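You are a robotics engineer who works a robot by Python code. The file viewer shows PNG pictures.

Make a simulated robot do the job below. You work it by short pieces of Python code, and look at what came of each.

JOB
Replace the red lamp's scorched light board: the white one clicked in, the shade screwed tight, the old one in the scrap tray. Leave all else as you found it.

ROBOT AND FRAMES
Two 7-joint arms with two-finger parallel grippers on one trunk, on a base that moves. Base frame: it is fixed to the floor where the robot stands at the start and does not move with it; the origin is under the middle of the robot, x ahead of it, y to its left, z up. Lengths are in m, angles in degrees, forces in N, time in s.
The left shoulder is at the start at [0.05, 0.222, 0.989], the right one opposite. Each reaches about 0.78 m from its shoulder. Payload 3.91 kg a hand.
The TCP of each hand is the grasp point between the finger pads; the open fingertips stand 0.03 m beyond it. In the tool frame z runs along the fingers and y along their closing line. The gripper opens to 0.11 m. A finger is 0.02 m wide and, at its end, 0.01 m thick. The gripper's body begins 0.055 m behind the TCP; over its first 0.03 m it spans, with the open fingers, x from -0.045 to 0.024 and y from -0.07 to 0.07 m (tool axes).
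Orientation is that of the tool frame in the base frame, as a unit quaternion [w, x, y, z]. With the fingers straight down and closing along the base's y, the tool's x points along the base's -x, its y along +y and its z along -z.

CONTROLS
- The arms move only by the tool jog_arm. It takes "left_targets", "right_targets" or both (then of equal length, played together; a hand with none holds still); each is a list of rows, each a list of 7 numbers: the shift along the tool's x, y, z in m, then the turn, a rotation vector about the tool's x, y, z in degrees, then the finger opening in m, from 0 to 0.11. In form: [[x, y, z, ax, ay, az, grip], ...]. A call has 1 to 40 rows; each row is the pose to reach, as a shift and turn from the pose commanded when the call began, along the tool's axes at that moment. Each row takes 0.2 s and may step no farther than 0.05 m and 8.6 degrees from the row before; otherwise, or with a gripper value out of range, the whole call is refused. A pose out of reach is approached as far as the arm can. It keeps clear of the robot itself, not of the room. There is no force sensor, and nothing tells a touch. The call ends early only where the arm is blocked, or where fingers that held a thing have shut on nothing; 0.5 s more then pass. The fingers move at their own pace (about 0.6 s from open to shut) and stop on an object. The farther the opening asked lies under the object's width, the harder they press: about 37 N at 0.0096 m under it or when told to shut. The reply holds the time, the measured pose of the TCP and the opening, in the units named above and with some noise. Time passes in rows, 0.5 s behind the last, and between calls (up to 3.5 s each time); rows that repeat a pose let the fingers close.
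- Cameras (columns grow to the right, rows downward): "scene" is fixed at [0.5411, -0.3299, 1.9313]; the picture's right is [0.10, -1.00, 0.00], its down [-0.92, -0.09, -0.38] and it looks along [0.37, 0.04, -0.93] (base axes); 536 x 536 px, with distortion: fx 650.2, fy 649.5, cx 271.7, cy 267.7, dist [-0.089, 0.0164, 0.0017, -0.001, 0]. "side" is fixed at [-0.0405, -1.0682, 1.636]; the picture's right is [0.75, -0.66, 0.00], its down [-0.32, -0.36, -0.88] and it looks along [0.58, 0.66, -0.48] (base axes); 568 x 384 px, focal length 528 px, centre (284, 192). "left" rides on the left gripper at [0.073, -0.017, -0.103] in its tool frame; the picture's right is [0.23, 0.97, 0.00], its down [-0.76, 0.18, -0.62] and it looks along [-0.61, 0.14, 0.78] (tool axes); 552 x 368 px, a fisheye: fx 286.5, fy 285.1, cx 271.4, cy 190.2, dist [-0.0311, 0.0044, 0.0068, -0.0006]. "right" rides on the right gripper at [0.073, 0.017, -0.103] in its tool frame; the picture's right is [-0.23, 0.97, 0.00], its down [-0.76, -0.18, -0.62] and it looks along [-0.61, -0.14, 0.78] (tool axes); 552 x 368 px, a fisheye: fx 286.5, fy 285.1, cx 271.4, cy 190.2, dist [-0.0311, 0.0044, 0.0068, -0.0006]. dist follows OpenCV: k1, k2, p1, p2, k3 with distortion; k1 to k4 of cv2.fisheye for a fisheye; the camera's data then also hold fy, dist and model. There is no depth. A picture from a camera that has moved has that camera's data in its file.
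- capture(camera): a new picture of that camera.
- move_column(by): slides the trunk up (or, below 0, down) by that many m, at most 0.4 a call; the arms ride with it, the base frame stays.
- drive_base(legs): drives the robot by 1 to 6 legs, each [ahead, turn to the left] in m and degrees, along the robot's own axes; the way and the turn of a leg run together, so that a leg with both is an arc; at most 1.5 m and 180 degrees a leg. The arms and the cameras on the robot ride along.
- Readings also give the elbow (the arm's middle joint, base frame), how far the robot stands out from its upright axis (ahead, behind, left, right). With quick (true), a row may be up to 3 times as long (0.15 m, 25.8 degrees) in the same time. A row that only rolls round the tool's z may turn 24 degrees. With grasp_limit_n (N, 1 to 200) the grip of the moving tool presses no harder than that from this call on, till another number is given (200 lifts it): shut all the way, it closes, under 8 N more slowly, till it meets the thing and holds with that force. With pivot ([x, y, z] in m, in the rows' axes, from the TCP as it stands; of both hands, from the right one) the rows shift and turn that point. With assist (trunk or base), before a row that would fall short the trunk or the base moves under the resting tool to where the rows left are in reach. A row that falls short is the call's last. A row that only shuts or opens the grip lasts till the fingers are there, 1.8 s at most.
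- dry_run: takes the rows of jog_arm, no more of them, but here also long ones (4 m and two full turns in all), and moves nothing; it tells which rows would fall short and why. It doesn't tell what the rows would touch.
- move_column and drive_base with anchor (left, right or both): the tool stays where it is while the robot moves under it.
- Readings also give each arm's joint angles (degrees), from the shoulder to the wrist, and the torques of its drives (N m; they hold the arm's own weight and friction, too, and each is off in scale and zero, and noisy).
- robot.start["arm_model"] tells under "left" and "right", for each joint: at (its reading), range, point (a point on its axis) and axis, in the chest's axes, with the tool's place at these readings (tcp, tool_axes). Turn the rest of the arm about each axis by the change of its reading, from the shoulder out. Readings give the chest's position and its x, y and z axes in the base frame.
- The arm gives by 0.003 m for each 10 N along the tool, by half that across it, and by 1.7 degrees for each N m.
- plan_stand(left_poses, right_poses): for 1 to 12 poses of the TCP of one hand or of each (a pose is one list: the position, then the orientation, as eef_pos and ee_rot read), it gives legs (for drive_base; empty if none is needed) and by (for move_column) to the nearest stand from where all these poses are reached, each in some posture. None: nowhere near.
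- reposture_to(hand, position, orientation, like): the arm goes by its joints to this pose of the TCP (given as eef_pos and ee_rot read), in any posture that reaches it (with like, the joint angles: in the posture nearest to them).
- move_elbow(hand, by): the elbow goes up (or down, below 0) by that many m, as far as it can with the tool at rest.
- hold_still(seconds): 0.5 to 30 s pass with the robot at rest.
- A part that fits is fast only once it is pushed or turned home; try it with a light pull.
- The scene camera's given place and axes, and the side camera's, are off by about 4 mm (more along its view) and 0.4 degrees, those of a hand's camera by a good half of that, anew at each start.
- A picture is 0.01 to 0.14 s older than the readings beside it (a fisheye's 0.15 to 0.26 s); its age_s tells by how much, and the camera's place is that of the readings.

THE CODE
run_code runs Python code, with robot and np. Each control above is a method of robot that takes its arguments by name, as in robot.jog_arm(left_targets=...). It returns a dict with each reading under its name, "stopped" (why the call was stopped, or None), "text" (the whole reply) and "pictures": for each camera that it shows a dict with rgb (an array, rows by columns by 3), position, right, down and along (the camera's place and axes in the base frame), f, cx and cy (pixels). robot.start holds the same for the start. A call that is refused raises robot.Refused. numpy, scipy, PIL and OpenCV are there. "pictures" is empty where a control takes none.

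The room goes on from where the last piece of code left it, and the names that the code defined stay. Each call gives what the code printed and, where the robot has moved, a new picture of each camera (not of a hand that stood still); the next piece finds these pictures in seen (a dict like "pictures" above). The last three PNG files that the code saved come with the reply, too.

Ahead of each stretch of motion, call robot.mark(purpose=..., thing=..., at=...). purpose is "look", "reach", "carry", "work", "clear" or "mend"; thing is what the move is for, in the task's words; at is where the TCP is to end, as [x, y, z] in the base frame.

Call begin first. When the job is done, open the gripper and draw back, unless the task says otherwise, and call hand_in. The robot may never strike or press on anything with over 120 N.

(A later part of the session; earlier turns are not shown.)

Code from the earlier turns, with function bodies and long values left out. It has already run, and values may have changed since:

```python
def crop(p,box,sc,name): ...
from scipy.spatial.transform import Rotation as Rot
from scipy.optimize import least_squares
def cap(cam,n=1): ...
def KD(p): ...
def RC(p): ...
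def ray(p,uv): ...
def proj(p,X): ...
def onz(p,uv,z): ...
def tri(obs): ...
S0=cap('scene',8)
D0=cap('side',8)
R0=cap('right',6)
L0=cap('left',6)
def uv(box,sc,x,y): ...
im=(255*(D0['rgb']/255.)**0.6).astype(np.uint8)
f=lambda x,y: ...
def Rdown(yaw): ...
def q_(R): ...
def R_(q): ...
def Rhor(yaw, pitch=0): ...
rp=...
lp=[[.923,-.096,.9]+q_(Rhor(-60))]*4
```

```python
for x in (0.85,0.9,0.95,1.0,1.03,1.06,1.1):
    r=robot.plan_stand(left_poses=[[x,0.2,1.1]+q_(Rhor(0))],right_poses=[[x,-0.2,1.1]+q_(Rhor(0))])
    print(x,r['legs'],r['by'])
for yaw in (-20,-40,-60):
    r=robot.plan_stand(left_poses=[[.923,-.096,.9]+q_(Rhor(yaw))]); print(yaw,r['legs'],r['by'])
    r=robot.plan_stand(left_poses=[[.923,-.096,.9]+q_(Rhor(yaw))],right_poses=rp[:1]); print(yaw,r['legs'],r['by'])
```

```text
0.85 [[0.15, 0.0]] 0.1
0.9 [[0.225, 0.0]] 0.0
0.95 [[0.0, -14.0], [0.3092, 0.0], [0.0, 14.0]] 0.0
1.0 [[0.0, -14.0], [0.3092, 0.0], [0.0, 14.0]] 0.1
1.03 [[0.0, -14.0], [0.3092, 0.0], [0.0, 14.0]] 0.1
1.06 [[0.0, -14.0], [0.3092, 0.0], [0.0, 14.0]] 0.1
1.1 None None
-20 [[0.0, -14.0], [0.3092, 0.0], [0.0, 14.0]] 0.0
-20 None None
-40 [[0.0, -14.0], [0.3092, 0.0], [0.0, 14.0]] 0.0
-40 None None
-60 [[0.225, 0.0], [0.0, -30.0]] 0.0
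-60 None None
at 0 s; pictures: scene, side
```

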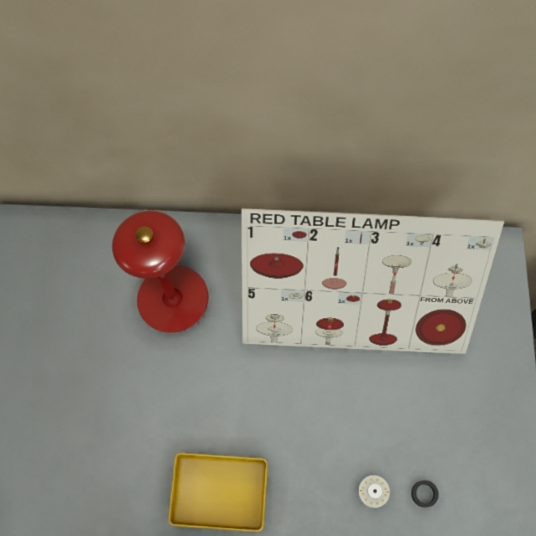

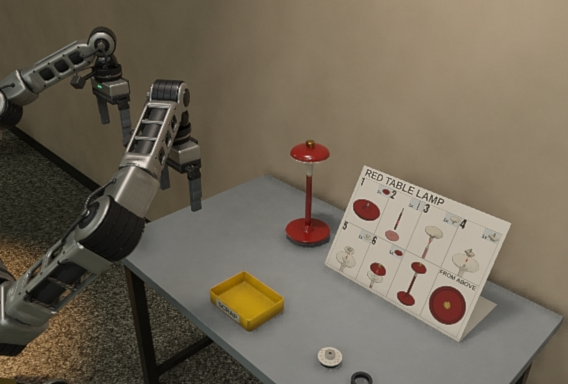

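```python
AM=robot.start['arm_model']
def fk(side,q,full=False):
    m=AM[side]; R=np.eye(3); t=np.zeros(3); pts=[];axs=[]
    for i in range(7):
        p=np.array(m['point'][i]);a=np.array(m['axis'][i],float);a/=np.linalg.norm(a)
        pts.append(R@p+t);axs.append(R@a)
        Ri=Rot.from_rotvec(a*np.radians(q[i]-m['at'][i])).as_matrix()
        t=t+R@(p-Ri@p);R=R@Ri
    tcp=R@np.array(m['tcp'])+t; T=R@np.array(m['tool_axes']).T
    return (tcp,T,np.array(pts),np.array(axs)) if full else (tcp,T)
def ik(side,pos,R,q0,chest):
    rg=np.array(AM[side]['range']);q0=np.clip(q0,rg[:,0]+.01,rg[:,1]-.01)
    def r(q):
        p,T=fk(side,q)
        return np.r_[(p+chest-pos)*1000,Rot.from_matrix(T@R.as_matrix().T).as_rotvec()*300,(q-q0)*0.01]
    s=least_squares(r,q0,bounds=(rg[:,0],rg[:,1]))
    return s.x,np.linalg.norm(s.fun[:6])
def follow(side,q,chest,poses):
    p0,T=fk(side,q);p0=p0+chest;Ra=Rot.from_matrix(T)
    for name,p1,Rb in poses:
        dv=(Rb*Ra.inv()).as_rotvec();em=0
        for s in np.linspace(0,1,8)[1:]:
            q,e=ik(side,p0+(np.array(p1)-p0)*s,Rot.from_rotvec(dv*s)*Ra,q,chest);em=max(em,e)
        print(side,name,q.round(0),round(em,1),'elbow',(fk(side,q,True)[2][3]+chest).round(2))
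        p0=np.array(p1);Ra=Rb
for zc in (1.12,1.17):
    ch=np.array([.28,-.1,zc]);print(zc)
    follow('left',np.array(AM['left']['at']),ch,[('s',[.75,.045,1.165],Rdown(0)),('pre',[.83,-.02,.91],Rhor(-40)),('grip',[.923,-.096,.91],Rhor(-40)),('work',[.75,-.08,.91],Rhor(-40)),('work2',[.75,-.08,.91],Rhor(-55))])
    follow('right',np.array(AM['right']['at']),ch,[('s',[.713,-.313,1.13],Rdown(0)),('above',[.75,-.08,1.14],Rdown(0)),('knob',[.75,-.08,1.07],Rdown(0)),('hub',[.75,-.08,1.045],Rdown(-90)),('shade',[.745,-.37,.80],Rdown(-90)),('tray',[.59,-.235,.79],Rdown(-90)),('board',[.61,-.495,.785],Rdown(-90))])
```

```text
1.12
left s [ 141.   21. -128.   76.  -42.   91. -141.] 0.0 elbow [0.52 0.21 1.33]
left pre [  30.   37.  -48.   99.   -3.   -4. -131.] 0.0 elbow [0.46 0.29 0.91]
left grip [  46.   18.  -56.   70.   -3.    1. -132.] 0.0 elbow [0.55 0.2  0.93]
left work [  16.   30.  -46.  113.  -13.  -16. -135.] 0.0 elbow [0.42 0.26 0.87]
left work2 [  32.   41.  -59.  108.   -3.    0. -130.] 0.0 elbow [0.46 0.3  0.92]
right s [ 132.   42. -111.   93.  -59.   98. -133.] 0.0 elbow [ 0.51 -0.51  1.27]
right above [ 125.    1. -106.   59.  -53.   96. -124.] 0.0 elbow [ 0.58 -0.31  1.29]
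right knob [ 120.    3. -109.   69.  -56.   87. -120.] 0.0 elbow [ 0.59 -0.32  1.26]
right hub [ 127.   -1. -124.   72.  -43.   76.  -35.] 0.0 elbow [ 0.57 -0.3   1.29]
right shade [ 109.   36. -147.   91.  -70.   46.  -51.] 0.0 elbow [ 0.57 -0.49  1.18]
right tray [ 108.   24. -143.  125. -103.   43.    8.] 0.0 elbow [ 0.6  -0.43  1.19]
right board [ 114.   79. -147.  112.  -99.   58.  -56.] 0.0 elbow [ 0.4  -0.61  1.13]
1.17
left s [ 139.   23. -130.   83.  -44.   84. -139.] 0.0 elbow [0.52 0.22 1.37]
left pre [  25.   32.  -46.   91.    6.    3. -146.] 0.0 elbow [0.45 0.27 0.94]
left grip [  43.   14.  -54.   60.    5.    9. -145.] 0.0 elbow [0.54 0.18 0.96]
left work [   9.   24.  -40.  105.   -3.   -7. -152.] 0.0 elbow [0.39 0.23 0.9 ]
left work2 [  27.   37.  -58.  100.    5.    7. -143.] 0.0 elbow [0.45 0.29 0.95]
right s [ 129.   45. -113.   99.  -63.   91. -131.] 0.0 elbow [ 0.51 -0.52  1.3 ]
right above [ 121.    3. -107.   67.  -56.   90. -121.] 0.0 elbow [ 0.59 -0.32  1.32]
right knob [ 116.    4. -111.   74.  -60.   81. -118.] 0.0 elbow [ 0.6  -0.33  1.29]
right hub [ 122.   -0. -125.   75.  -48.   71.  -33.] 0.0 elbow [ 0.59 -0.3   1.32]
right shade [ 101.   34. -147.   86.  -71.   41.  -51.] 0.0 elbow [ 0.58 -0.48  1.2 ]
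right tray [  98.   23. -143.  119. -111.   43.   11.] 0.0 elbow [ 0.61 -0.43  1.19]
right board [ 103.   72. -147.  106. -101.   46.  -53.] 0.0 elbow [ 0.43 -0.6   1.18]
at 0 s; pictures: none, as the robot has not moved
```

```python
def RL(yaw,pitch=0): return Rhor(yaw,pitch)*Rot.from_euler('z',180,degrees=True)
print(RL(-40).as_matrix())
for zc in (1.12,1.15):
    ch=np.array([.28,-.1,zc]);print(zc)
    follow('left',np.array(AM['left']['at']),ch,[('s',[.75,.045,1.165],Rdown(0)),('pre',[.83,-.02,.90],RL(-40)),('grip',[.923,-.096,.90],RL(-40)),('work',[.75,-.08,.90],RL(-40)),('work2',[.75,-.08,.90],RL(-55))])
r=robot.capture(camera='side'); print(r['text'])
```

```text
[[ 0.      0.6428  0.766 ]
 [-0.      0.766  -0.6428]
 [-1.     -0.      0.    ]]
1.12
left s [ 141.   21. -128.   76.  -42.   91. -141.] 0.0 elbow [0.52 0.21 1.33]
left pre [  27.   35.  -46.   97. -164.    3. -153.] 0.0 elbow [0.46 0.28 0.9 ]
left grip [  46.   17.  -56.   68. -163.   -3. -152.] 0.0 elbow [0.54 0.19 0.93]
left work [   9.   23.  -36.  112. -164.   14. -172.] 0.2 elbow [0.39 0.23 0.85]
left work2 [  31.   40.  -60.  106. -149.   -2. -165.] 0.0 elbow [0.46 0.3  0.92]
1.15
left s [ 140.   22. -129.   80.  -43.   87. -140.] 0.0 elbow [0.52 0.22 1.36]
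left pre [  26.   33.  -47.   92. -164.   -2. -155.] 0.0 elbow [0.45 0.27 0.92]
left grip [  44.   15.  -56.   62. -164.   -8. -153.] 0.0 elbow [0.54 0.18 0.95]
left work [   8.   23.  -38.  107. -164.    8. -172.] 3.2 elbow [0.39 0.23 0.88]
left work2 [  30.   39.  -61.  101. -154.   -6. -162.] 0.0 elbow [0.46 0.3  0.94]
taken
at 0 s; pictures: none, as the robot has not moved
```

```python
def show(r):
    print('stopped:',r['stopped']); print(r['text'])
robot.mark(purpose='reach',thing="red lamp",at=[0.75,0.045,1.165])
r=robot.move_column(by=0.14,anchor='both'); show(r)
r=robot.drive_base(legs=[[0.149,-36],[0.149,36]]); show(r)
last=r
```

```text
stopped: None
t: 2.5
left_eef_pos: [0.4705, 0.145, 1.1633]
left_ee_rot: [0.001, 0.0, 1.0, 0.0]
left_gripper_width: 0.1101
left_joint angles: [140.9, 21.2, -128.4, 76.9, -42.0, 89.8, -141.0]
left_joint torques: [12.02, 0.73, 2.89, -5.22, 0.18, -0.09, 0.01]
left_elbow: [0.2384, 0.3165, 1.3394]
right_eef_pos: [0.433, -0.2135, 1.1293]
right_ee_rot: [-0.001, 0.001, 1.0, 0.0]
right_gripper_width: 0.11
right_joint angles: [131.8, 42.8, -111.3, 94.0, -59.8, 96.7, -132.6]
right_joint torques: [12.16, -2.17, 6.19, -3.1, 0.11, 0.14, 0.0]
right_elbow: [0.2253, -0.4109, 1.2772]
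trunk travel left (down, up): [-0.371, 0.112]
robot x, y, heading: [0.0006, 0.0029, -0.1]
stands out: [0.518, 0.293, 0.39, 0.482]
chest position: [-0.0001, -0.0012, 1.1283]
chest axes: [[1.0, 0.0, 0.0], [0.0, 1.0, 0.0], [0.0, 0.0, 1.0]]
stopped: None
t: 6.7
left_eef_pos: [0.7536, 0.0489, 1.1646]
left_ee_rot: [0.001, 0.003, 1.0, 0.001]
left_gripper_width: 0.1101
left_joint angles: [141.0, 21.2, -128.1, 76.7, -42.1, 90.1, -140.8]
left_joint torques: [11.78, 0.83, 2.83, -5.01, 0.08, -0.11, 0.07]
left_elbow: [0.5213, 0.2188, 1.3375]
right_eef_pos: [0.7121, -0.3103, 1.1299]
right_ee_rot: [0.0, 0.004, 1.0, 0.001]
right_gripper_width: 0.11
right_joint angles: [131.9, 42.9, -111.0, 94.0, -59.8, 97.0, -132.6]
right_joint torques: [11.74, -2.43, 6.05, -2.91, 0.01, 0.03, 0.04]
right_elbow: [0.5034, -0.5044, 1.2747]
trunk travel left (down, up): [-0.369, 0.114]
robot x, y, heading: [0.286, -0.0915, -0.3]
stands out: [0.518, 0.293, 0.39, 0.482]
chest position: [0.2807, -0.0915, 1.1265]
chest axes: [[1.0, -0.0078, -0.0001], [0.0078, 1.0, -0.0002], [0.0001, 0.0002, 1.0]]
at 7 s; pictures: scene, right, left, side
```

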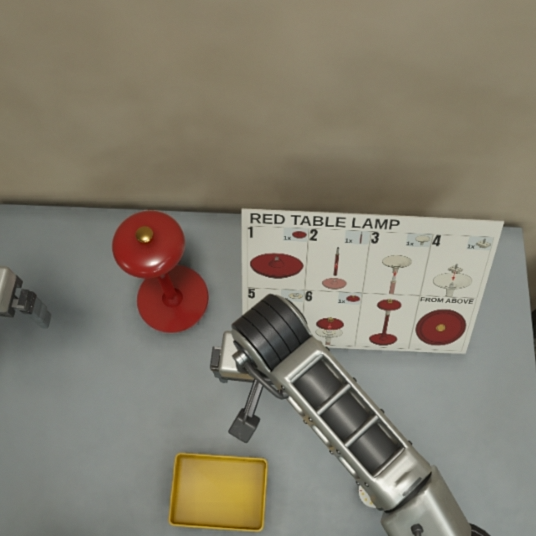

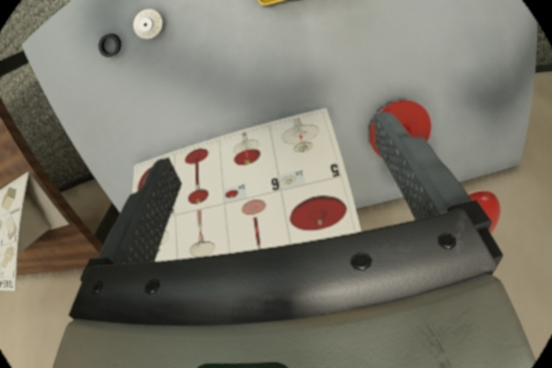

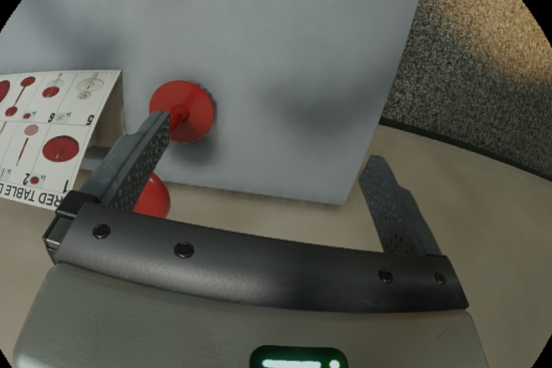

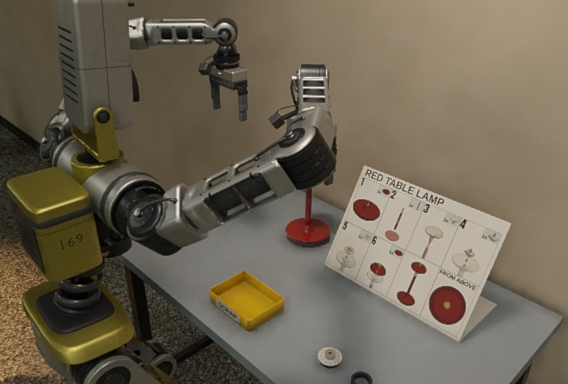

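```python
R1=cap('right',6);L1=cap('left',6);S1=cap('scene',4);D1=cap('side',4)
CMD={s:dict(p=np.array(last[s+'_eef_pos']),R=R_(last[s+'_ee_rot']),g=0.11) for s in('left','right')}
def row(side,p,R,g):
    c=CMD[side]
    return list(c['R'].inv().apply(np.array(p)-c['p']))+list(np.degrees((c['R'].inv()*R).as_rotvec()))+[float(g)]
def seg(a,b,dp=0.04,da=8.0,n=None):
    (p0,Ra,g0),(p1,Rb,g1)=a,b
    p0=np.array(p0,float);p1=np.array(p1,float);dv=(Rb*Ra.inv()).as_rotvec()
    if n is None: n=max(1,int(np.ceil(max(np.linalg.norm(p1-p0)/dp,np.degrees(np.linalg.norm(dv))/da)-1e-9)))
    return [(p0+(p1-p0)*s,Rot.from_rotvec(dv*s)*Ra,g0+(g1-g0)*s) for s in np.arange(1,n+1)/n]
def cur(side): c=CMD[side]; return (c['p'].copy(),c['R'],c['g'])
LOG=[]
def brief(r,sides):
    print('t',r['t'],'stopped:',r['stopped'])
    for s in sides:
        c=CMD[s]
        print(' ',s,'pos',r[s+'_eef_pos'],'err mm',((np.array(r[s+'_eef_pos'])-c['p'])*1000).round(1),'rot err',np.degrees((R_(r[s+'_ee_rot'])*c['R'].inv()).as_rotvec()).round(2),'w',r[s+'_gripper_width'])
        print('    q',r[s+'_joint angles'],'tq',r[s+'_joint torques'])
def go(left=None,right=None,dry=False,**kw):
    global last
    a={};T={'left':left,'right':right}
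    for s,v in T.items():
        if v is not None: a[s+'_targets']=[row(s,*x) for x in v]
    if dry:
        r=robot.dry_run(**a); print(r['text']); return r
    r=robot.jog_arm(**a,**kw); last=r
    for s,v in T.items():
        if v is not None: CMD[s]=dict(p=np.array(v[-1][0],float),R=v[-1][1],g=v[-1][2])
    LOG.append(({k:v for k,v in r.items() if k!='pictures'},{s:dict(CMD[s]) for s in CMD}))
    brief(r,[s for s in T if T[s] is not None])
    if r['stopped']: print(r['text'])
    return r
lamp0=np.array([.921,-.097])
dL=RL(-45).apply([0,0,1])
pre=np.r_[lamp0,.90]-dL*0.13
pathL=seg(cur('left'),(pre,RL(-45),0.07))
print(len(pathL),pre)
g=(np.r_[lamp0,.90],RL(-45),.07)
go(left=pathL+[g,([.75,-.08,.90],RL(-45),.07)],dry=True)
crop(L1,(130,60,240,160),9,'a.png');crop(R1,(80,0,190,70),10,'b.png');crop(R1,(200,95,370,200),7,'c.png')
```

```text
13 [ 0.8291 -0.0051  0.9   ]
every row is in reach
at 7 s; pictures: scene, side, a.png, b.png, c.png
```

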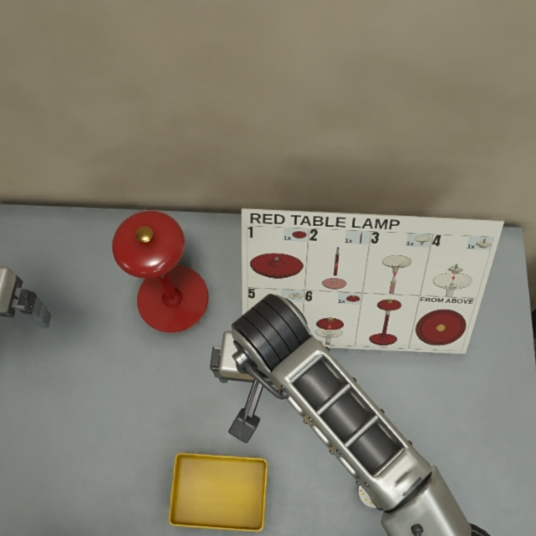

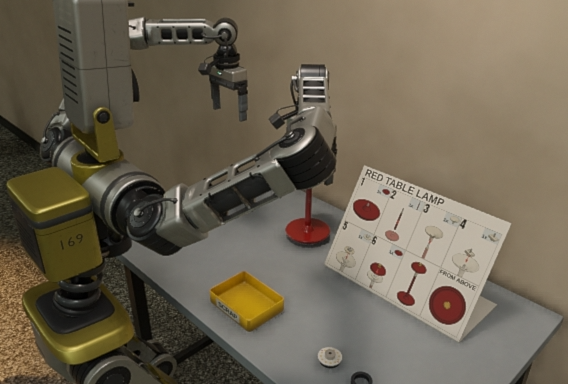

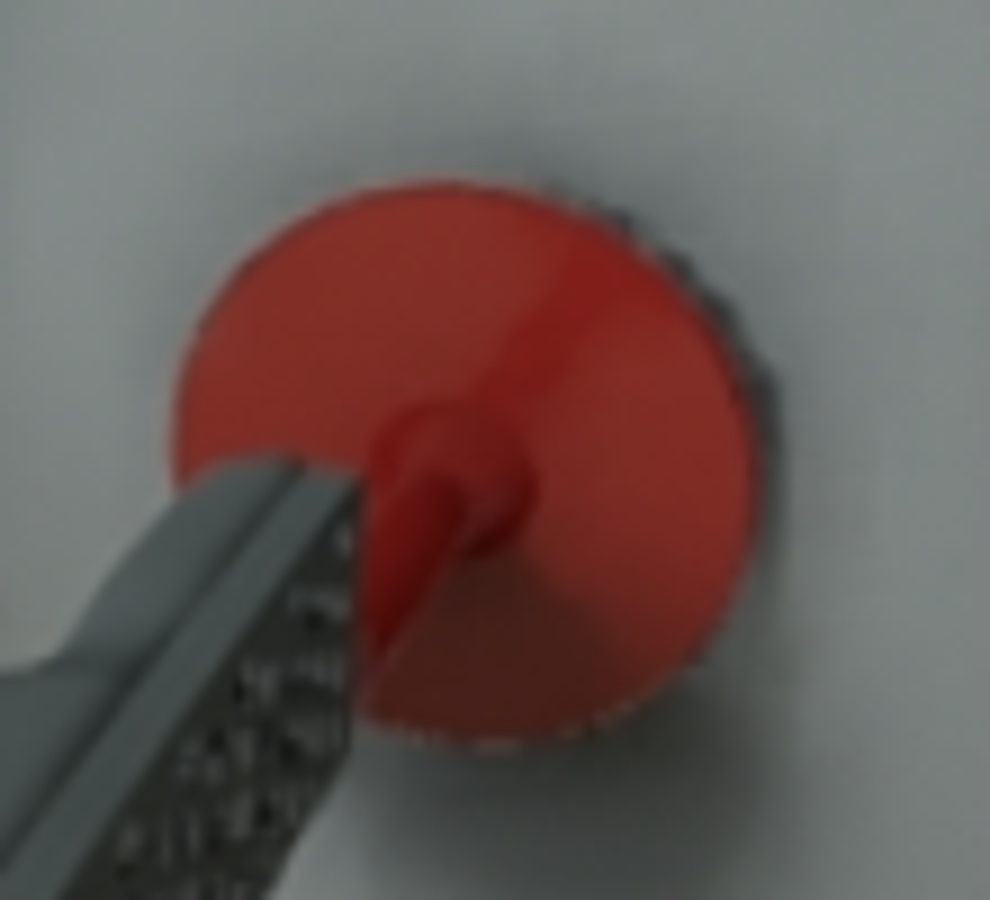

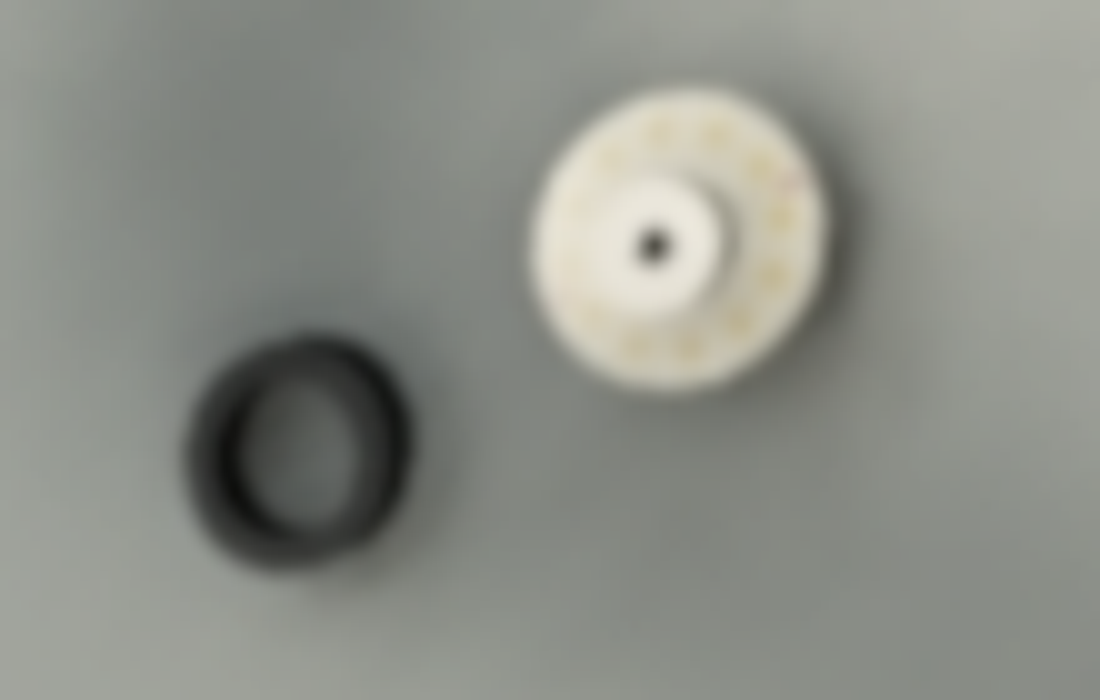

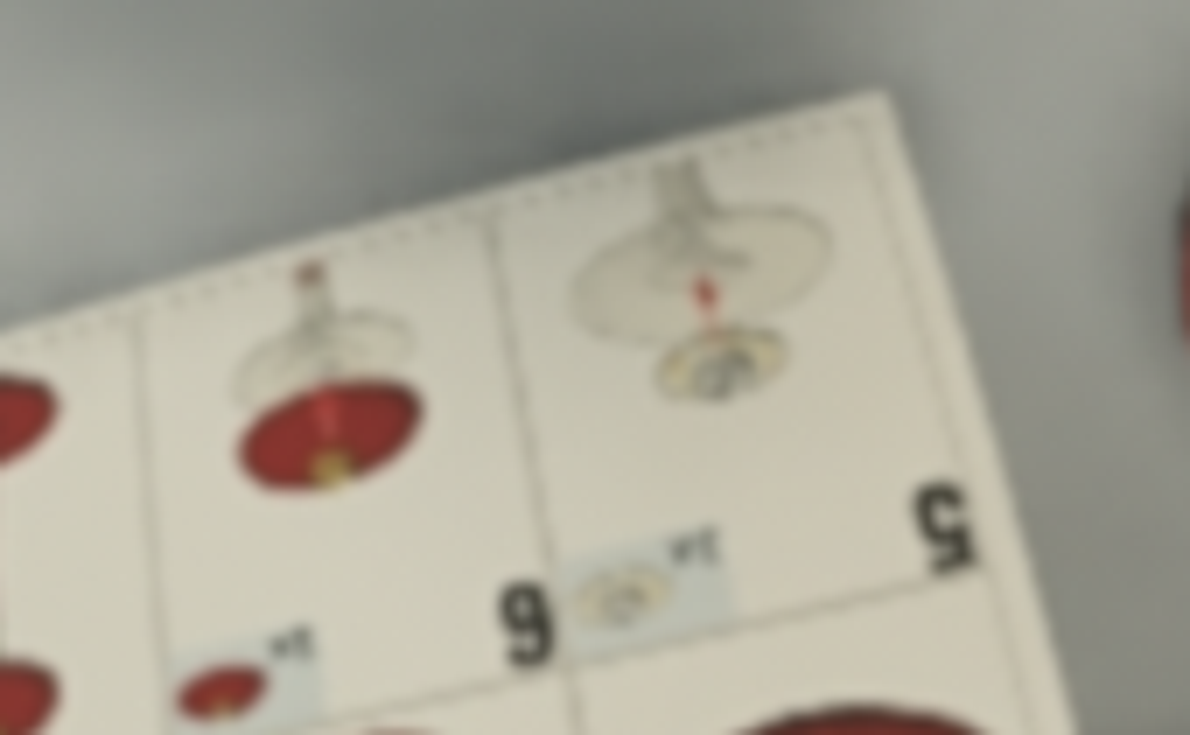

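```python
print(tri([(S0,uv((100,195),7,510,728)),(D0,uv((275,130),9,296,900)),(L1,uv((130,60),9,466,462))]), onz(L1,uv((130,60),9,466,462),.764))
print(tri([(L0,f(17,231)),(R1,uv((80,0),10,654,246))]))
robot.mark(purpose='reach',thing="red lamp's stem",at=[lamp0[0],lamp0[1],0.90])
r=go(left=pathL)
```

```text
(array([ 0.9221, -0.0957,  0.7646]), [array([-3.7,  4. ]), array([2.5, 0. ]), array([-0.6,  1.4])]) [ 0.9191 -0.0948  0.764 ]
(array([ 0.6072, -0.4987,  0.7639]), [array([0. , 0.1]), array([-0.1, -0.1])])
t 10.0 stopped: None
  left pos [0.8281, -0.0072, 0.9007] err mm [-1.  -2.1  0.7] rot err [ 0.01 -0.18 -0.15] w 0.07
    q [32.6, 40.5, -53.9, 94.6, -165.1, -5.3, -145.8] tq [9.77, 3.54, 4.85, 3.46, 0.19, -0.93, -0.02]
at 10 s; pictures: scene, left, side
```

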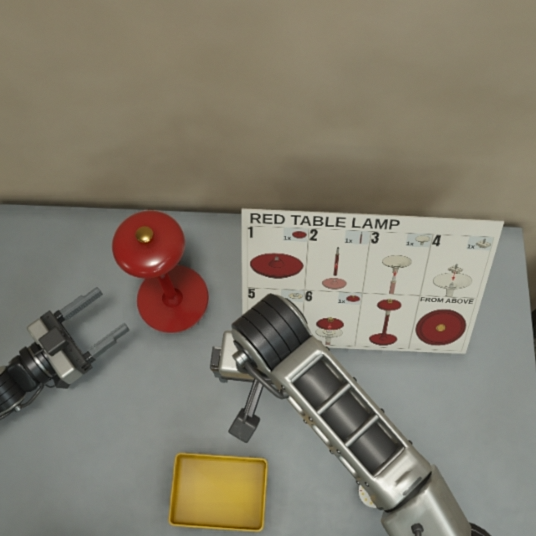

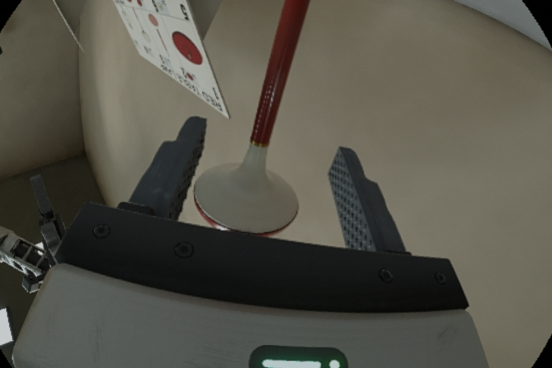

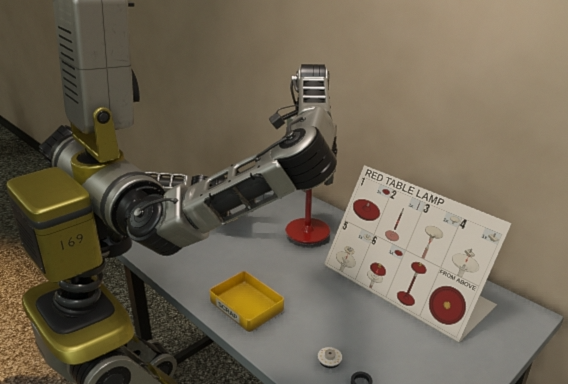

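```python
L2=cap('left',6)
def gam(p,g=0.6): return (255*(p['rgb']/255.)**g).astype(np.uint8)
crop(gam(L2),(180,120,320,250),8,'a.png')
im=L2['rgb'].astype(float); red=im[...,0]-im[...,1]
for v in (10,40,70,100,130):
    x=np.arange(230,330); w=np.clip((red[v,230:330]-12)/15,0,1); idx=x[w>0.5]
    a,b=idx.min()-.5,idx.max()+.5
    d=ray(L2,[[a,v],[b,v]]); az=np.degrees(np.arctan2(d[:,1],d[:,0]))
    dd=lamp0-L2['position'][:2]
    print(v,a,b,az,az.mean(),np.degrees(np.arctan2(dd[1],dd[0])),np.radians(az[1]-az[0])*np.linalg.norm(dd))
print(L2['position'],last['chest position'],last['left_elbow'])
def ik_e(side,pos,R,q0,chest,ez):
    def r(q):
        p,T,pts,_=fk(side,q,True)
        return np.r_[(p+chest-pos)*1000,Rot.from_matrix(T@R.as_matrix().T).as_rotvec()*300,(pts[3][2]+chest[2]-ez)*300]
    s=least_squares(r,q0); return s.x,np.linalg.norm(s.fun)
ch=np.array(last['chest position'])
for name,p,R in [('pre',pre,RL(-45)),('grip',[.92,-.095,.9],RL(-45)),('work',[.75,-.08,.9],RL(-45)),('work',[.75,-.08,.9],RL(-55)),('work',[.75,-.08,.9],RL(-65))]:
    q=np.array(last['left_joint angles'])
    for ez in (.93,.96,1.0,1.04,1.08,1.12):
        q,e=ik_e('left',np.array(p),R,q,ch,ez); print(name,ez,q.round(0),round(e,1))
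```

```text
10 280.5 306.5 [-43.1513 -38.4085] -40.77990963729813 -40.46444192871287 0.01917090655206671
40 273.5 297.5 [-43.0244 -38.5192] -40.771780864539714 -40.46444192871287 0.018210449379215805
70 266.5 288.5 [-42.949  -38.6635] -40.80622345277068 -40.46444192871287 0.017322320888737298
100 258.5 280.5 [-43.1327 -38.6453] -40.889024399687365 -40.46444192871287 0.018138439428299055
130 252.5 271.5 [-42.964  -38.8669] -40.91546388248902 -40.46444192871287 0.016560810402439962
[0.7448 0.0533 0.8274] [0.2807, -0.0917, 1.1263] [0.4711, 0.3093, 0.9303]
pre 0.93 [  32.   39.  -53.   94. -179.   -5. -132.] 0.0
pre 0.96 [  41.   43.  -66.   94. -117.  -10. -188.] 0.0
pre 1.0 [  55.   46.  -85.   94.  -97.  -20. -199.] 0.0
pre 1.04 [  69.   45. -105.   94.  -87.  -30. -200.] 0.0
pre 1.08 [  81.   41. -123.   94.  -79.  -40. -197.] 0.0
pre 1.12 [  92.   33. -141.   94.  -71.  -52. -193.] 0.0
grip 0.93 [  45.   16.  -54.   65. -208.  -10. -109.] 0.0
grip 0.96 [  53.   20.  -70.   65. -143.  -10. -161.] 0.0
grip 1.0 [  64.   22.  -90.   65. -105.  -19. -184.] 0.0
grip 1.04 [  74.   20. -109.   65.  -87.  -29. -186.] 0.0
grip 1.08 [  83.   15. -129.   65.  -73.  -40. -183.] 0.0
grip 1.12 [  92.    4. -154.   65.  -56.  -53. -174.] 0.0
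work 0.93 [  34.   39.  -69.  109. -234.   18.  -80.] 0.0
work 0.96 [  45.   41.  -82.  109. -240.   26.  -68.] 0.0
work 1.0 [  59.   41.  -99.  109. -241.   35.  -57.] 0.0
work 1.04 [  71.   38. -114.  109. -240.   44.  -49.] 0.0
work 1.08 [  82.   33. -129.  109. -238.   54.  -42.] 0.0
work 1.12 [  92.   24. -142.  109. -234.   64.  -34.] 0.0
work 0.93 [  33.   40.  -64.  105. -109.   -4. -204.] 0.0
work 0.96 [  43.   42.  -77.  105.  -92.  -12. -215.] 0.0
work 1.0 [  57.   43.  -94.  105.  -85.  -22. -214.] 0.0
work 1.04 [  70.   41. -111.  105.  -80.  -33. -211.] 0.0
work 1.08 [  82.   36. -127.  105.  -75.  -43. -207.] 0.0
work 1.12 [  92.   28. -141.  105.  -69.  -55. -203.] 0.0
work 0.93 [  34.   39.  -60.   99. -210.  -15. -103.] 0.0
work 0.96 [  43.   42.  -73.   99. -171.  -14. -136.] 0.0
work 1.0 [  57.   43.  -91.   99. -131.  -19. -168.] 0.0
work 1.04 [  70.   42. -108.   99. -111.  -28. -181.] 0.0
work 1.08 [  82.   37. -125.   99.  -98.  -38. -186.] 0.0
work 1.12 [  92.   29. -141.   99.  -88.  -50. -187.] 0.0
at 10 s; pictures: a.png
```

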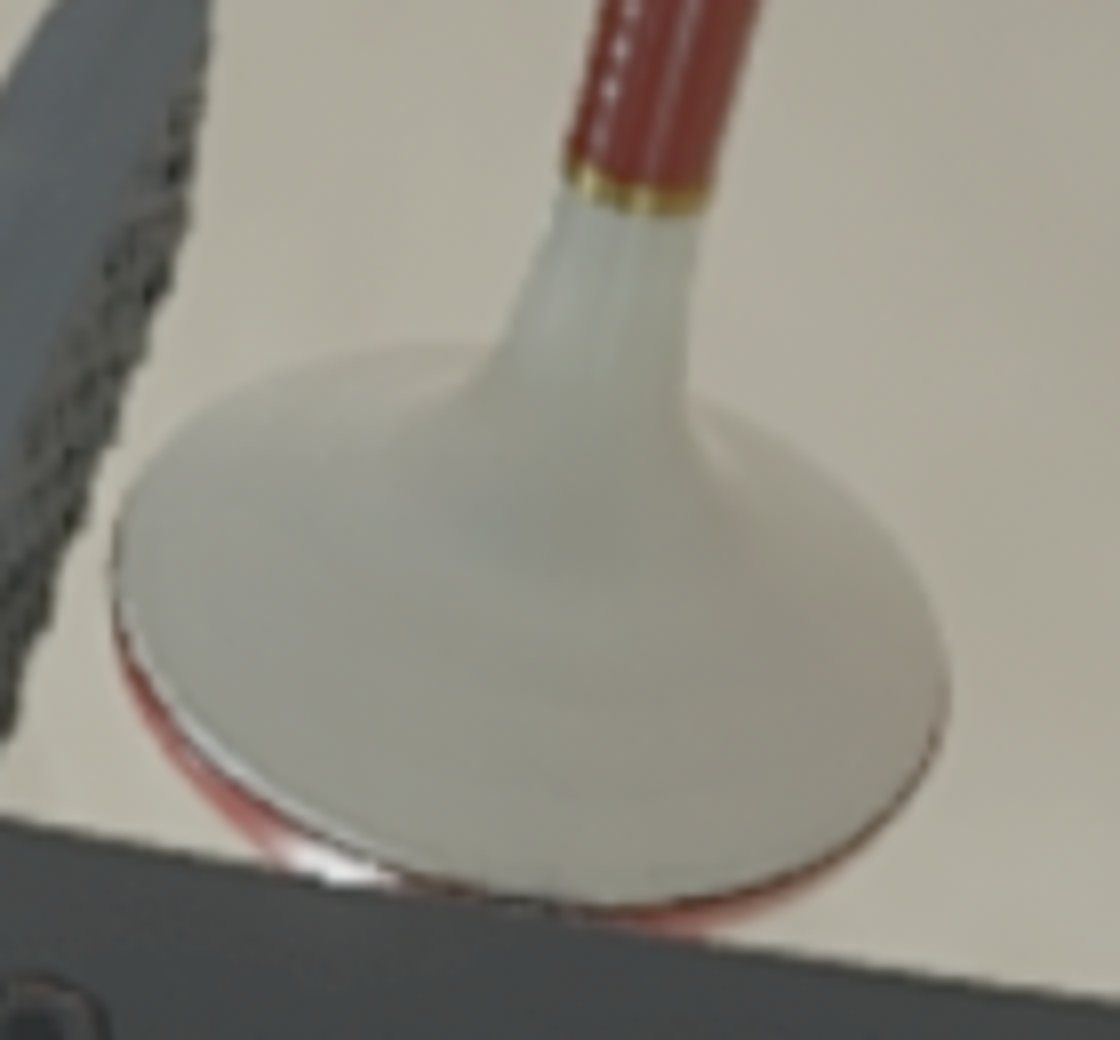

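```python
lamp0=np.array([.9192,-.0972])
def fitcirc(p,pts,x0,fix=None):
    # horizontal circle: x,y,z,r ; fix = dict idx->value
    fix=fix or {}
    free=[i for i in range(4) if i not in fix]
    def full(x):
        v=np.zeros(4); v[free]=x
        for k in fix: v[k]=fix[k]
        return v
    def r(x):
        v=full(x); X=onz(p,pts,v[2]); return (np.linalg.norm(X[:,:2]-v[:2],axis=1)-v[3])*1000
    s=least_squares(r,np.array(x0)[free],x_scale=1e-3); return full(s.x),np.round(np.std(s.fun),2)
pts=[uv((180,120),8,*q) for q in [(116,560),(160,450),(300,362),(420,343),(780,440),(900,560),(948,690),(900,800),(760,885),(620,905),(440,885),(250,785),(150,680)]]
print('diffuser rim',fitcirc(L2,pts,[0,0,1.01,.05],{0:lamp0[0],1:lamp0[1]}))
d=ray(L2,uv((180,120),8,640,178)); print('ring z',L2['position'][2]+d[2]/np.hypot(*d[:2])*np.linalg.norm(lamp0-L2['position'][:2]))
ZG=0.915
gp=np.r_[lamp0,ZG]; work=np.array([.745,-.075])
p1=seg(cur('left'),(gp,RL(-50),0.05),dp=0.028)
go(left=p1+[(gp+[0,0,.012],RL(-50),.05),(np.r_[work,ZG+.012],RL(-68),.05),(np.r_[work,ZG],RL(-68),.05)],dry=True)
for name,p,R in [('grip',gp,RL(-50)),('work',np.r_[work,ZG],RL(-68))]:
    q=np.array(last['left_joint angles'])
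    for ez in (.96,.98,1.0,1.02,1.04,1.08):
        q,e=ik_e('left',np.array(p),R,q,ch,ez); print(name,ez,q.round(0),round(e,1))
r=go(left=p1)
L3=cap('left',4)
im=L3['rgb'].astype(float); red=im[...,0]-im[...,1]
for v in (10,40,70,100,130):
    x=np.arange(220,360); w=np.clip((red[v,220:360]-12)/15,0,1); idx=x[w>0.5]
    a,b=idx.min()-.5,idx.max()+.5
    d=ray(L3,[[a,v],[b,v]]); az=np.arctan2(d[:,1],d[:,0]); D=0.009/np.sin((az[1]-az[0])/2)
    print(v,a,b,L3['position'][:2]+D*np.array([np.cos(az.mean()),np.sin(az.mean())]),np.degrees(az.mean()))
```

```text
diffuser rim (array([ 0.9192, -0.0972,  1.0152,  0.0549]), np.float64(0.94))
ring z 0.9530494638367264
every row is in reach
grip 0.96 [  53.   20.  -65.   64. -186.  -13. -120.] 0.0
grip 0.98 [  58.   21.  -75.   64. -156.  -14. -143.] 0.0
grip 1.0 [  63.   22.  -85.   64. -133.  -17. -158.] 0.0
grip 1.02 [  68.   22.  -95.   64. -117.  -21. -167.] 0.0
grip 1.04 [  73.   21. -105.   64. -105.  -26. -171.] 0.0
grip 1.08 [  83.   17. -125.   64.  -87.  -36. -173.] 0.0
work 0.96 [  42.   43.  -68.  101. -192.  -16. -115.] 0.0
work 0.98 [  49.   44.  -77.  101. -170.  -16. -133.] 0.0
work 1.0 [  55.   45.  -86.  101. -150.  -18. -149.] 0.0
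work 1.02 [  62.   45.  -95.  101. -135.  -21. -161.] 0.0
work 1.04 [  69.   44. -104.  101. -124.  -25. -169.] 0.0
work 1.08 [  81.   41. -121.  101. -108.  -34. -178.] 0.0
t 11.8 stopped: None
  left pos [0.9195, -0.0986, 0.9146] err mm [ 0.3 -1.4 -0.4] rot err [-0.07  0.03 -0.09] w 0.0497
    q [58.1, 22.0, -75.8, 64.5, -152.6, -14.0, -145.4] tq [14.01, 0.53, 4.79, 1.19, 0.18, -1.06, 0.01]
10 300.5 356.5 [ 0.9217 -0.0976] -39.13577488337325
40 292.5 347.5 [ 0.9213 -0.097 ] -39.03039674388192
70 284.5 336.5 [ 0.9231 -0.0986] -39.10112220167627
100 276.5 324.5 [ 0.926  -0.1014] -39.26921488293516
130 269.5 308.5 [ 0.9392 -0.1136] -39.752238351191984
at 12 s; pictures: scene, left, side
```

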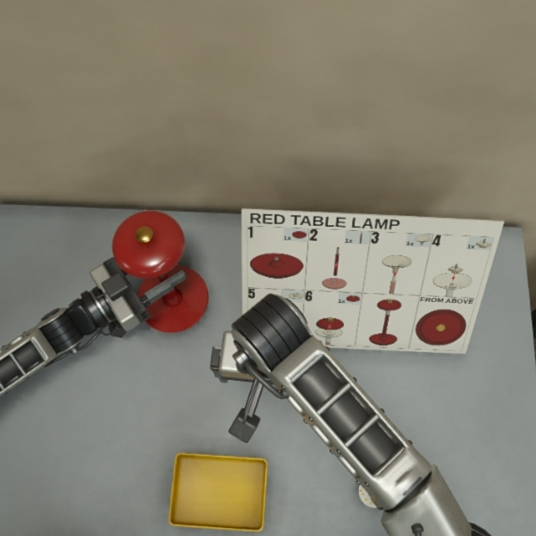

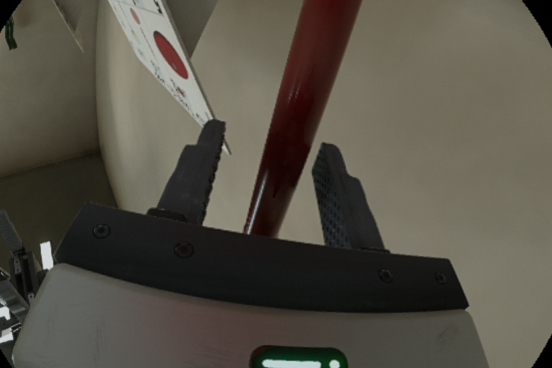

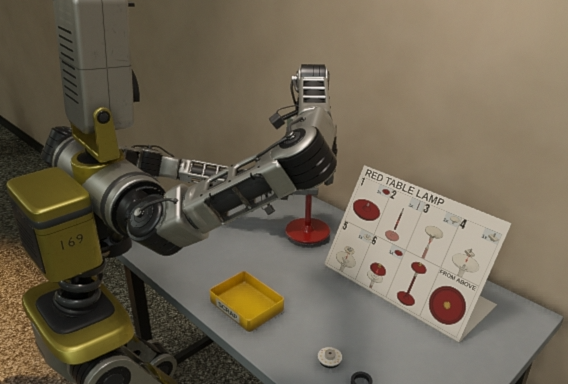

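```python
def tool(r,s): return np.array(r[s+'_eef_pos']),R_(r[s+'_ee_rot'])
tp,tR=tool(last,'left')
for y in (-.025,.025): print(proj(L3,tp+tR.apply([.01,y,.03])),proj(L3,tp+tR.apply([-.01,y,.03])))
crop(gam(L3),(170,100,370,250),6,'a.png')
gp2=gp+RL(-50).apply([0,0.0015,0])
r=go(left=[(gp2,RL(-50),0.03),(gp2,RL(-50),0.0)])
HOME=cur('left')
```

```text
[226.8544 119.4167] [221.3436 152.5671]
[322.4006 139.2185] [310.9677 169.7644]
t 12.4 stopped: None
  left pos [0.9211, -0.0981, 0.9157] err mm [ 0.8 -1.9  0.7] rot err [-0.29 -0.04  0.06] w 0.0167
    q [59.4, 22.2, -78.3, 64.0, -146.9, -14.8, -149.2] tq [13.84, 0.75, 4.43, 2.32, 0.08, -0.98, 0.0]
at 12 s; pictures: scene, left, side, a.png
```

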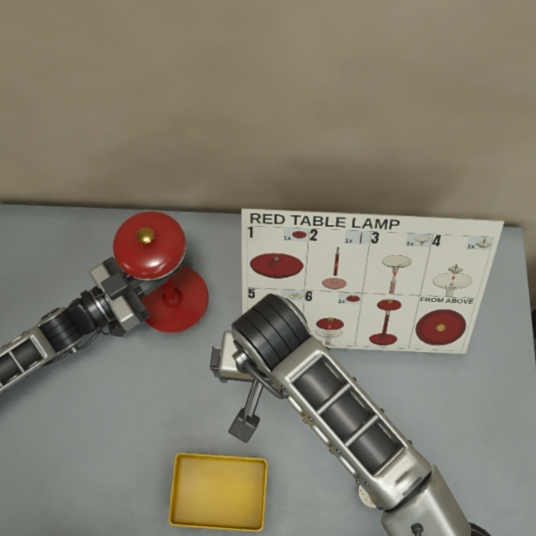

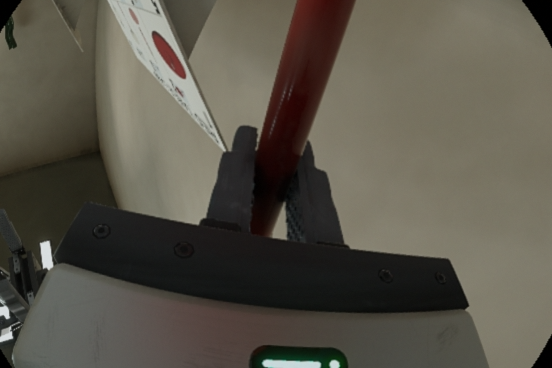

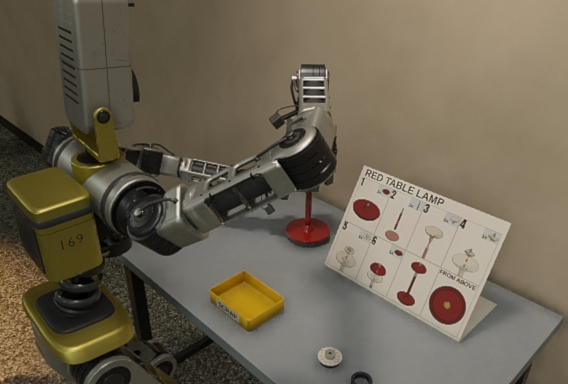

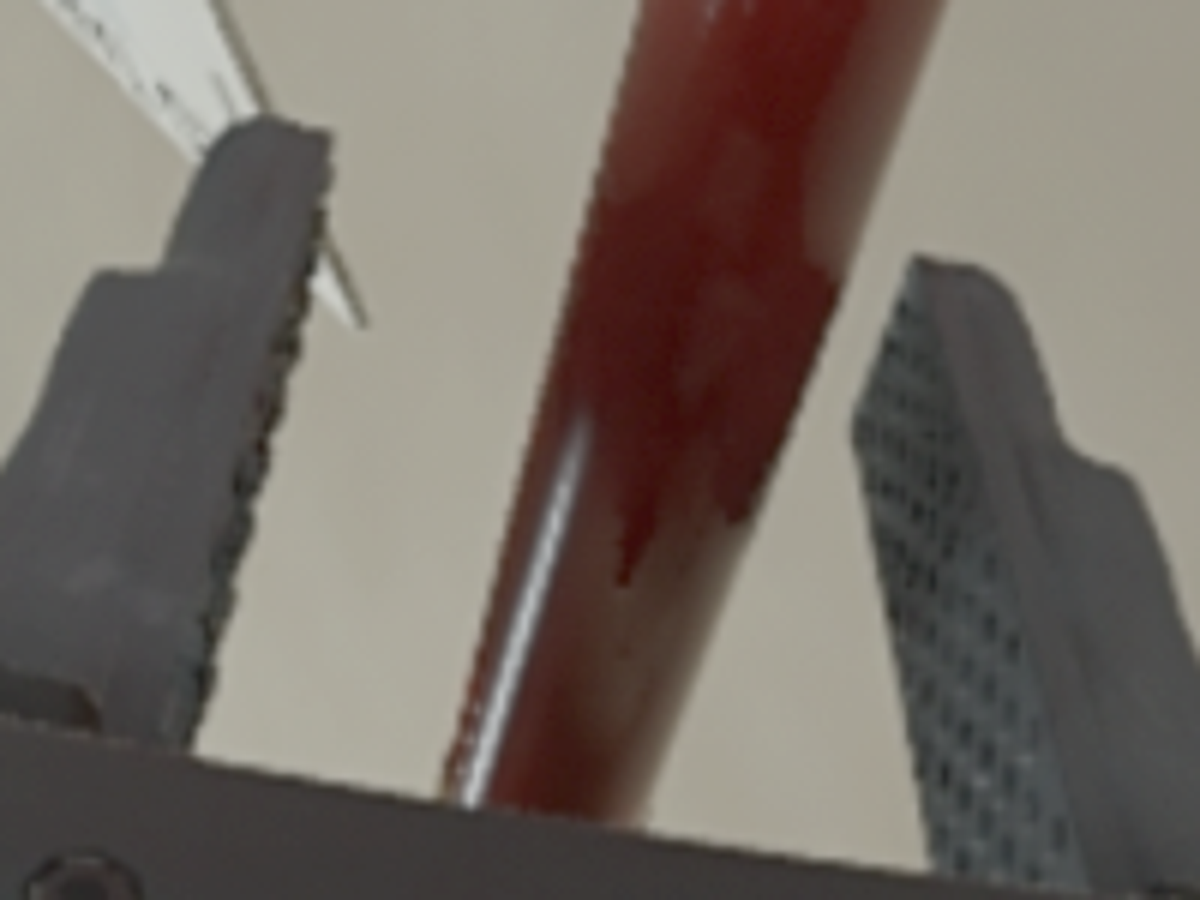

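```python
def yaw_of(R): x=-R.apply([1,0,0]); return np.degrees(np.arctan2(x[1],x[0]))
y0=yaw_of(CMD['right']['R']); CMD['right']['R']=Rdown(y0); YAW=y0
def smooth(s): return s*s*(3-2*s)
h=HOME[0]; n=12; pl=[];pr=[]
pR0=CMD['right']['p']; pR1=np.array([.738,-.125,1.14])
for i in range(1,n+1):
    s=smooth(np.clip((i-1)/(n-3),0,1))
    dz=[.008,.014,.014,.014,.014,.014,.014,.014,.013,.009,.004,0.][i-1]
    pl.append((np.r_[h[:2]+(work-h[:2])*s,ZG+dz],RL(-50-18*s),0.))
    u=i/n
    pr.append((pR0+(pR1-pR0)*u,Rdown(y0+(-170-y0)*u),0.11-0.02*u))
robot.mark(purpose='carry',thing="red lamp",at=[work[0],work[1],ZG])
try:
    r=go(left=pl,right=pr); YAW=-170
except robot.Refused as e: print('refused',e)
```

```text
refused row 1 steps farther than a row can; nothing moved
at 12 s; pictures: scene, side
```

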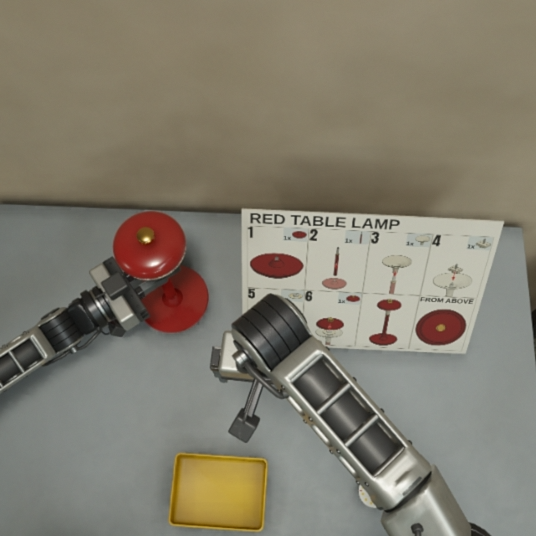

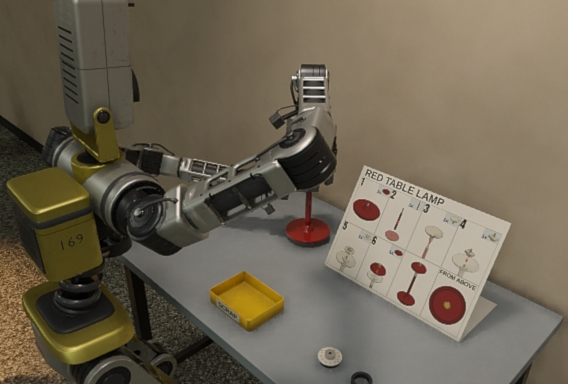

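```python
n=20; pl=[];pr=[]
for i in range(1,n+1):
    s=smooth(np.clip((i-2)/(n-5),0,1))
    dz=np.interp(i,[0,1,2,3,16,17,18,19,20],[0,.005,.011,.014,.014,.011,.007,.003,0])
    pl.append((np.r_[h[:2]+(work-h[:2])*s,ZG+dz],RL(-50-18*s),0.))
    u=i/n
    pr.append((pR0+(pR1-pR0)*u,Rdown(y0+(-168-y0)*u),0.11-0.02*u))
r=go(left=pl,right=pr); YAW=-168
```

```text
t 17.0 stopped: None
  left pos [0.7453, -0.0757, 0.9156] err mm [ 0.3 -0.7  0.6] rot err [ 0.02  0.18 -0.03] w 0.0167
    q [54.7, 45.8, -85.5, 101.4, -150.5, -17.6, -149.4] tq [11.32, 2.05, 6.24, 2.7, 0.41, -1.65, 0.07]
  right pos [0.7396, -0.1255, 1.1421] err mm [ 1.6 -0.5  2.1] rot err [-0.02  0.23 -0.07] w 0.0889
    q [138.6, 5.3, -126.4, 72.5, -35.0, 84.7, 35.3] tq [12.53, 3.56, 4.31, -4.37, -0.09, -0.05, -0.01]
at 17 s; pictures: scene, right, left, side
```

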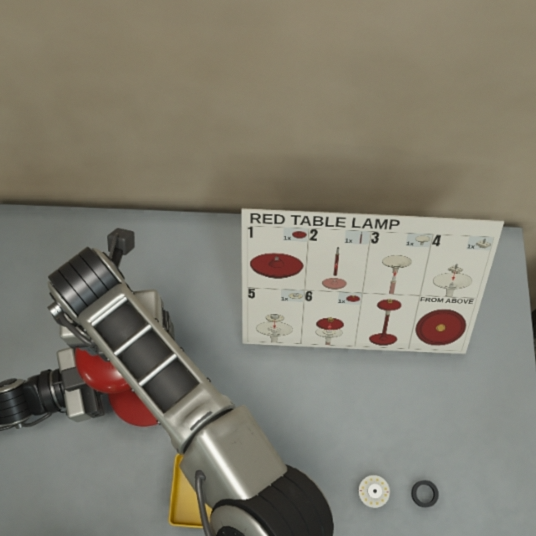

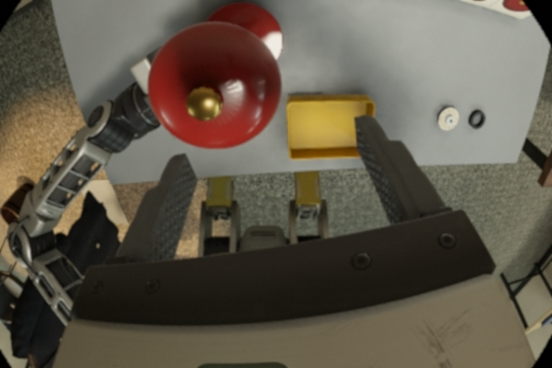

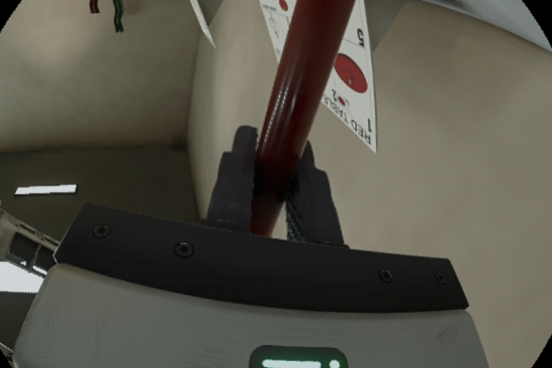

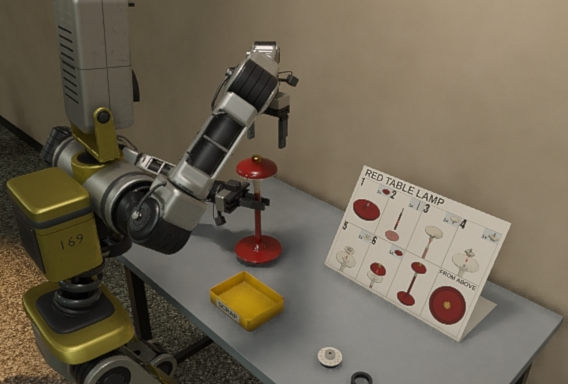

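```python
for i in range(4):
    q=robot.capture(camera='right'); print(q.keys() if i==0 else '',q['pictures']['right']['position'],q['pictures']['right']['along'])
R2=cap('right',6); D2=cap('side',6); S2=cap('scene',4); T2=tool(last,'right')
p=last['pictures']['right']; tp,tR=T2
print(tR.inv().apply(p['position']-tp), tR.as_matrix().T@RC(p))
p=robot.start['pictures']['right']; tp,tR=tool(robot.start,'right')
print(tR.inv().apply(p['position']-tp), tR.as_matrix().T@RC(p))
crop(R2,(130,0,310,160),7,'a.png'); crop(D2,(205,140,305,275),8,'b.png')
```

```text
dict_keys(['stopped', 'text', 'taken', 'pictures']) [ 0.8144 -0.1251  1.2441] [-0.6249  0.0121 -0.7806]
 [ 0.8144 -0.1251  1.2441] [-0.6249  0.0121 -0.7806]
 [ 0.8144 -0.1251  1.2441] [-0.6249  0.0121 -0.7806]
 [ 0.8144 -0.1251  1.2441] [-0.6249  0.0121 -0.7806]
Traceback (most recent call last):
  File "code17", line 5, in <module>
    p=last['pictures']['right']; tp,tR=T2
      ~~~~~~~~~~~~~~~~^^^^^^^^^
KeyError: 'right'
at 17 s; pictures: none, as the robot has not moved
```

```python
tp,tR=T2;p=R2
print(tR.inv().apply(p['position']-tp), tR.as_matrix().T@RC(p))
p=robot.start['pictures']['right']; tp,tR=tool(robot.start,'right')
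print(tR.inv().apply(p['position']-tp), tR.as_matrix().T@RC(p))
print(R0['position'],p['position'])
crop(R2,(130,0,310,160),7,'a.png'); crop(D2,(205,140,305,275),8,'b.png')
```

```text
[ 0.0729  0.015  -0.1023] [[-0.2261 -0.7628 -0.6058]
 [ 0.9741 -0.177  -0.1407]
 [ 0.0001 -0.6219  0.7831]]
[ 0.0748  0.0169 -0.1019] [[-0.2275 -0.7609 -0.6077]
 [ 0.9738 -0.1785 -0.1411]
 [-0.0011 -0.6239  0.7815]]
[ 0.3586 -0.1962  1.2335] [ 0.3586 -0.1962  1.2335]
at 17 s; pictures: a.png, b.png
```

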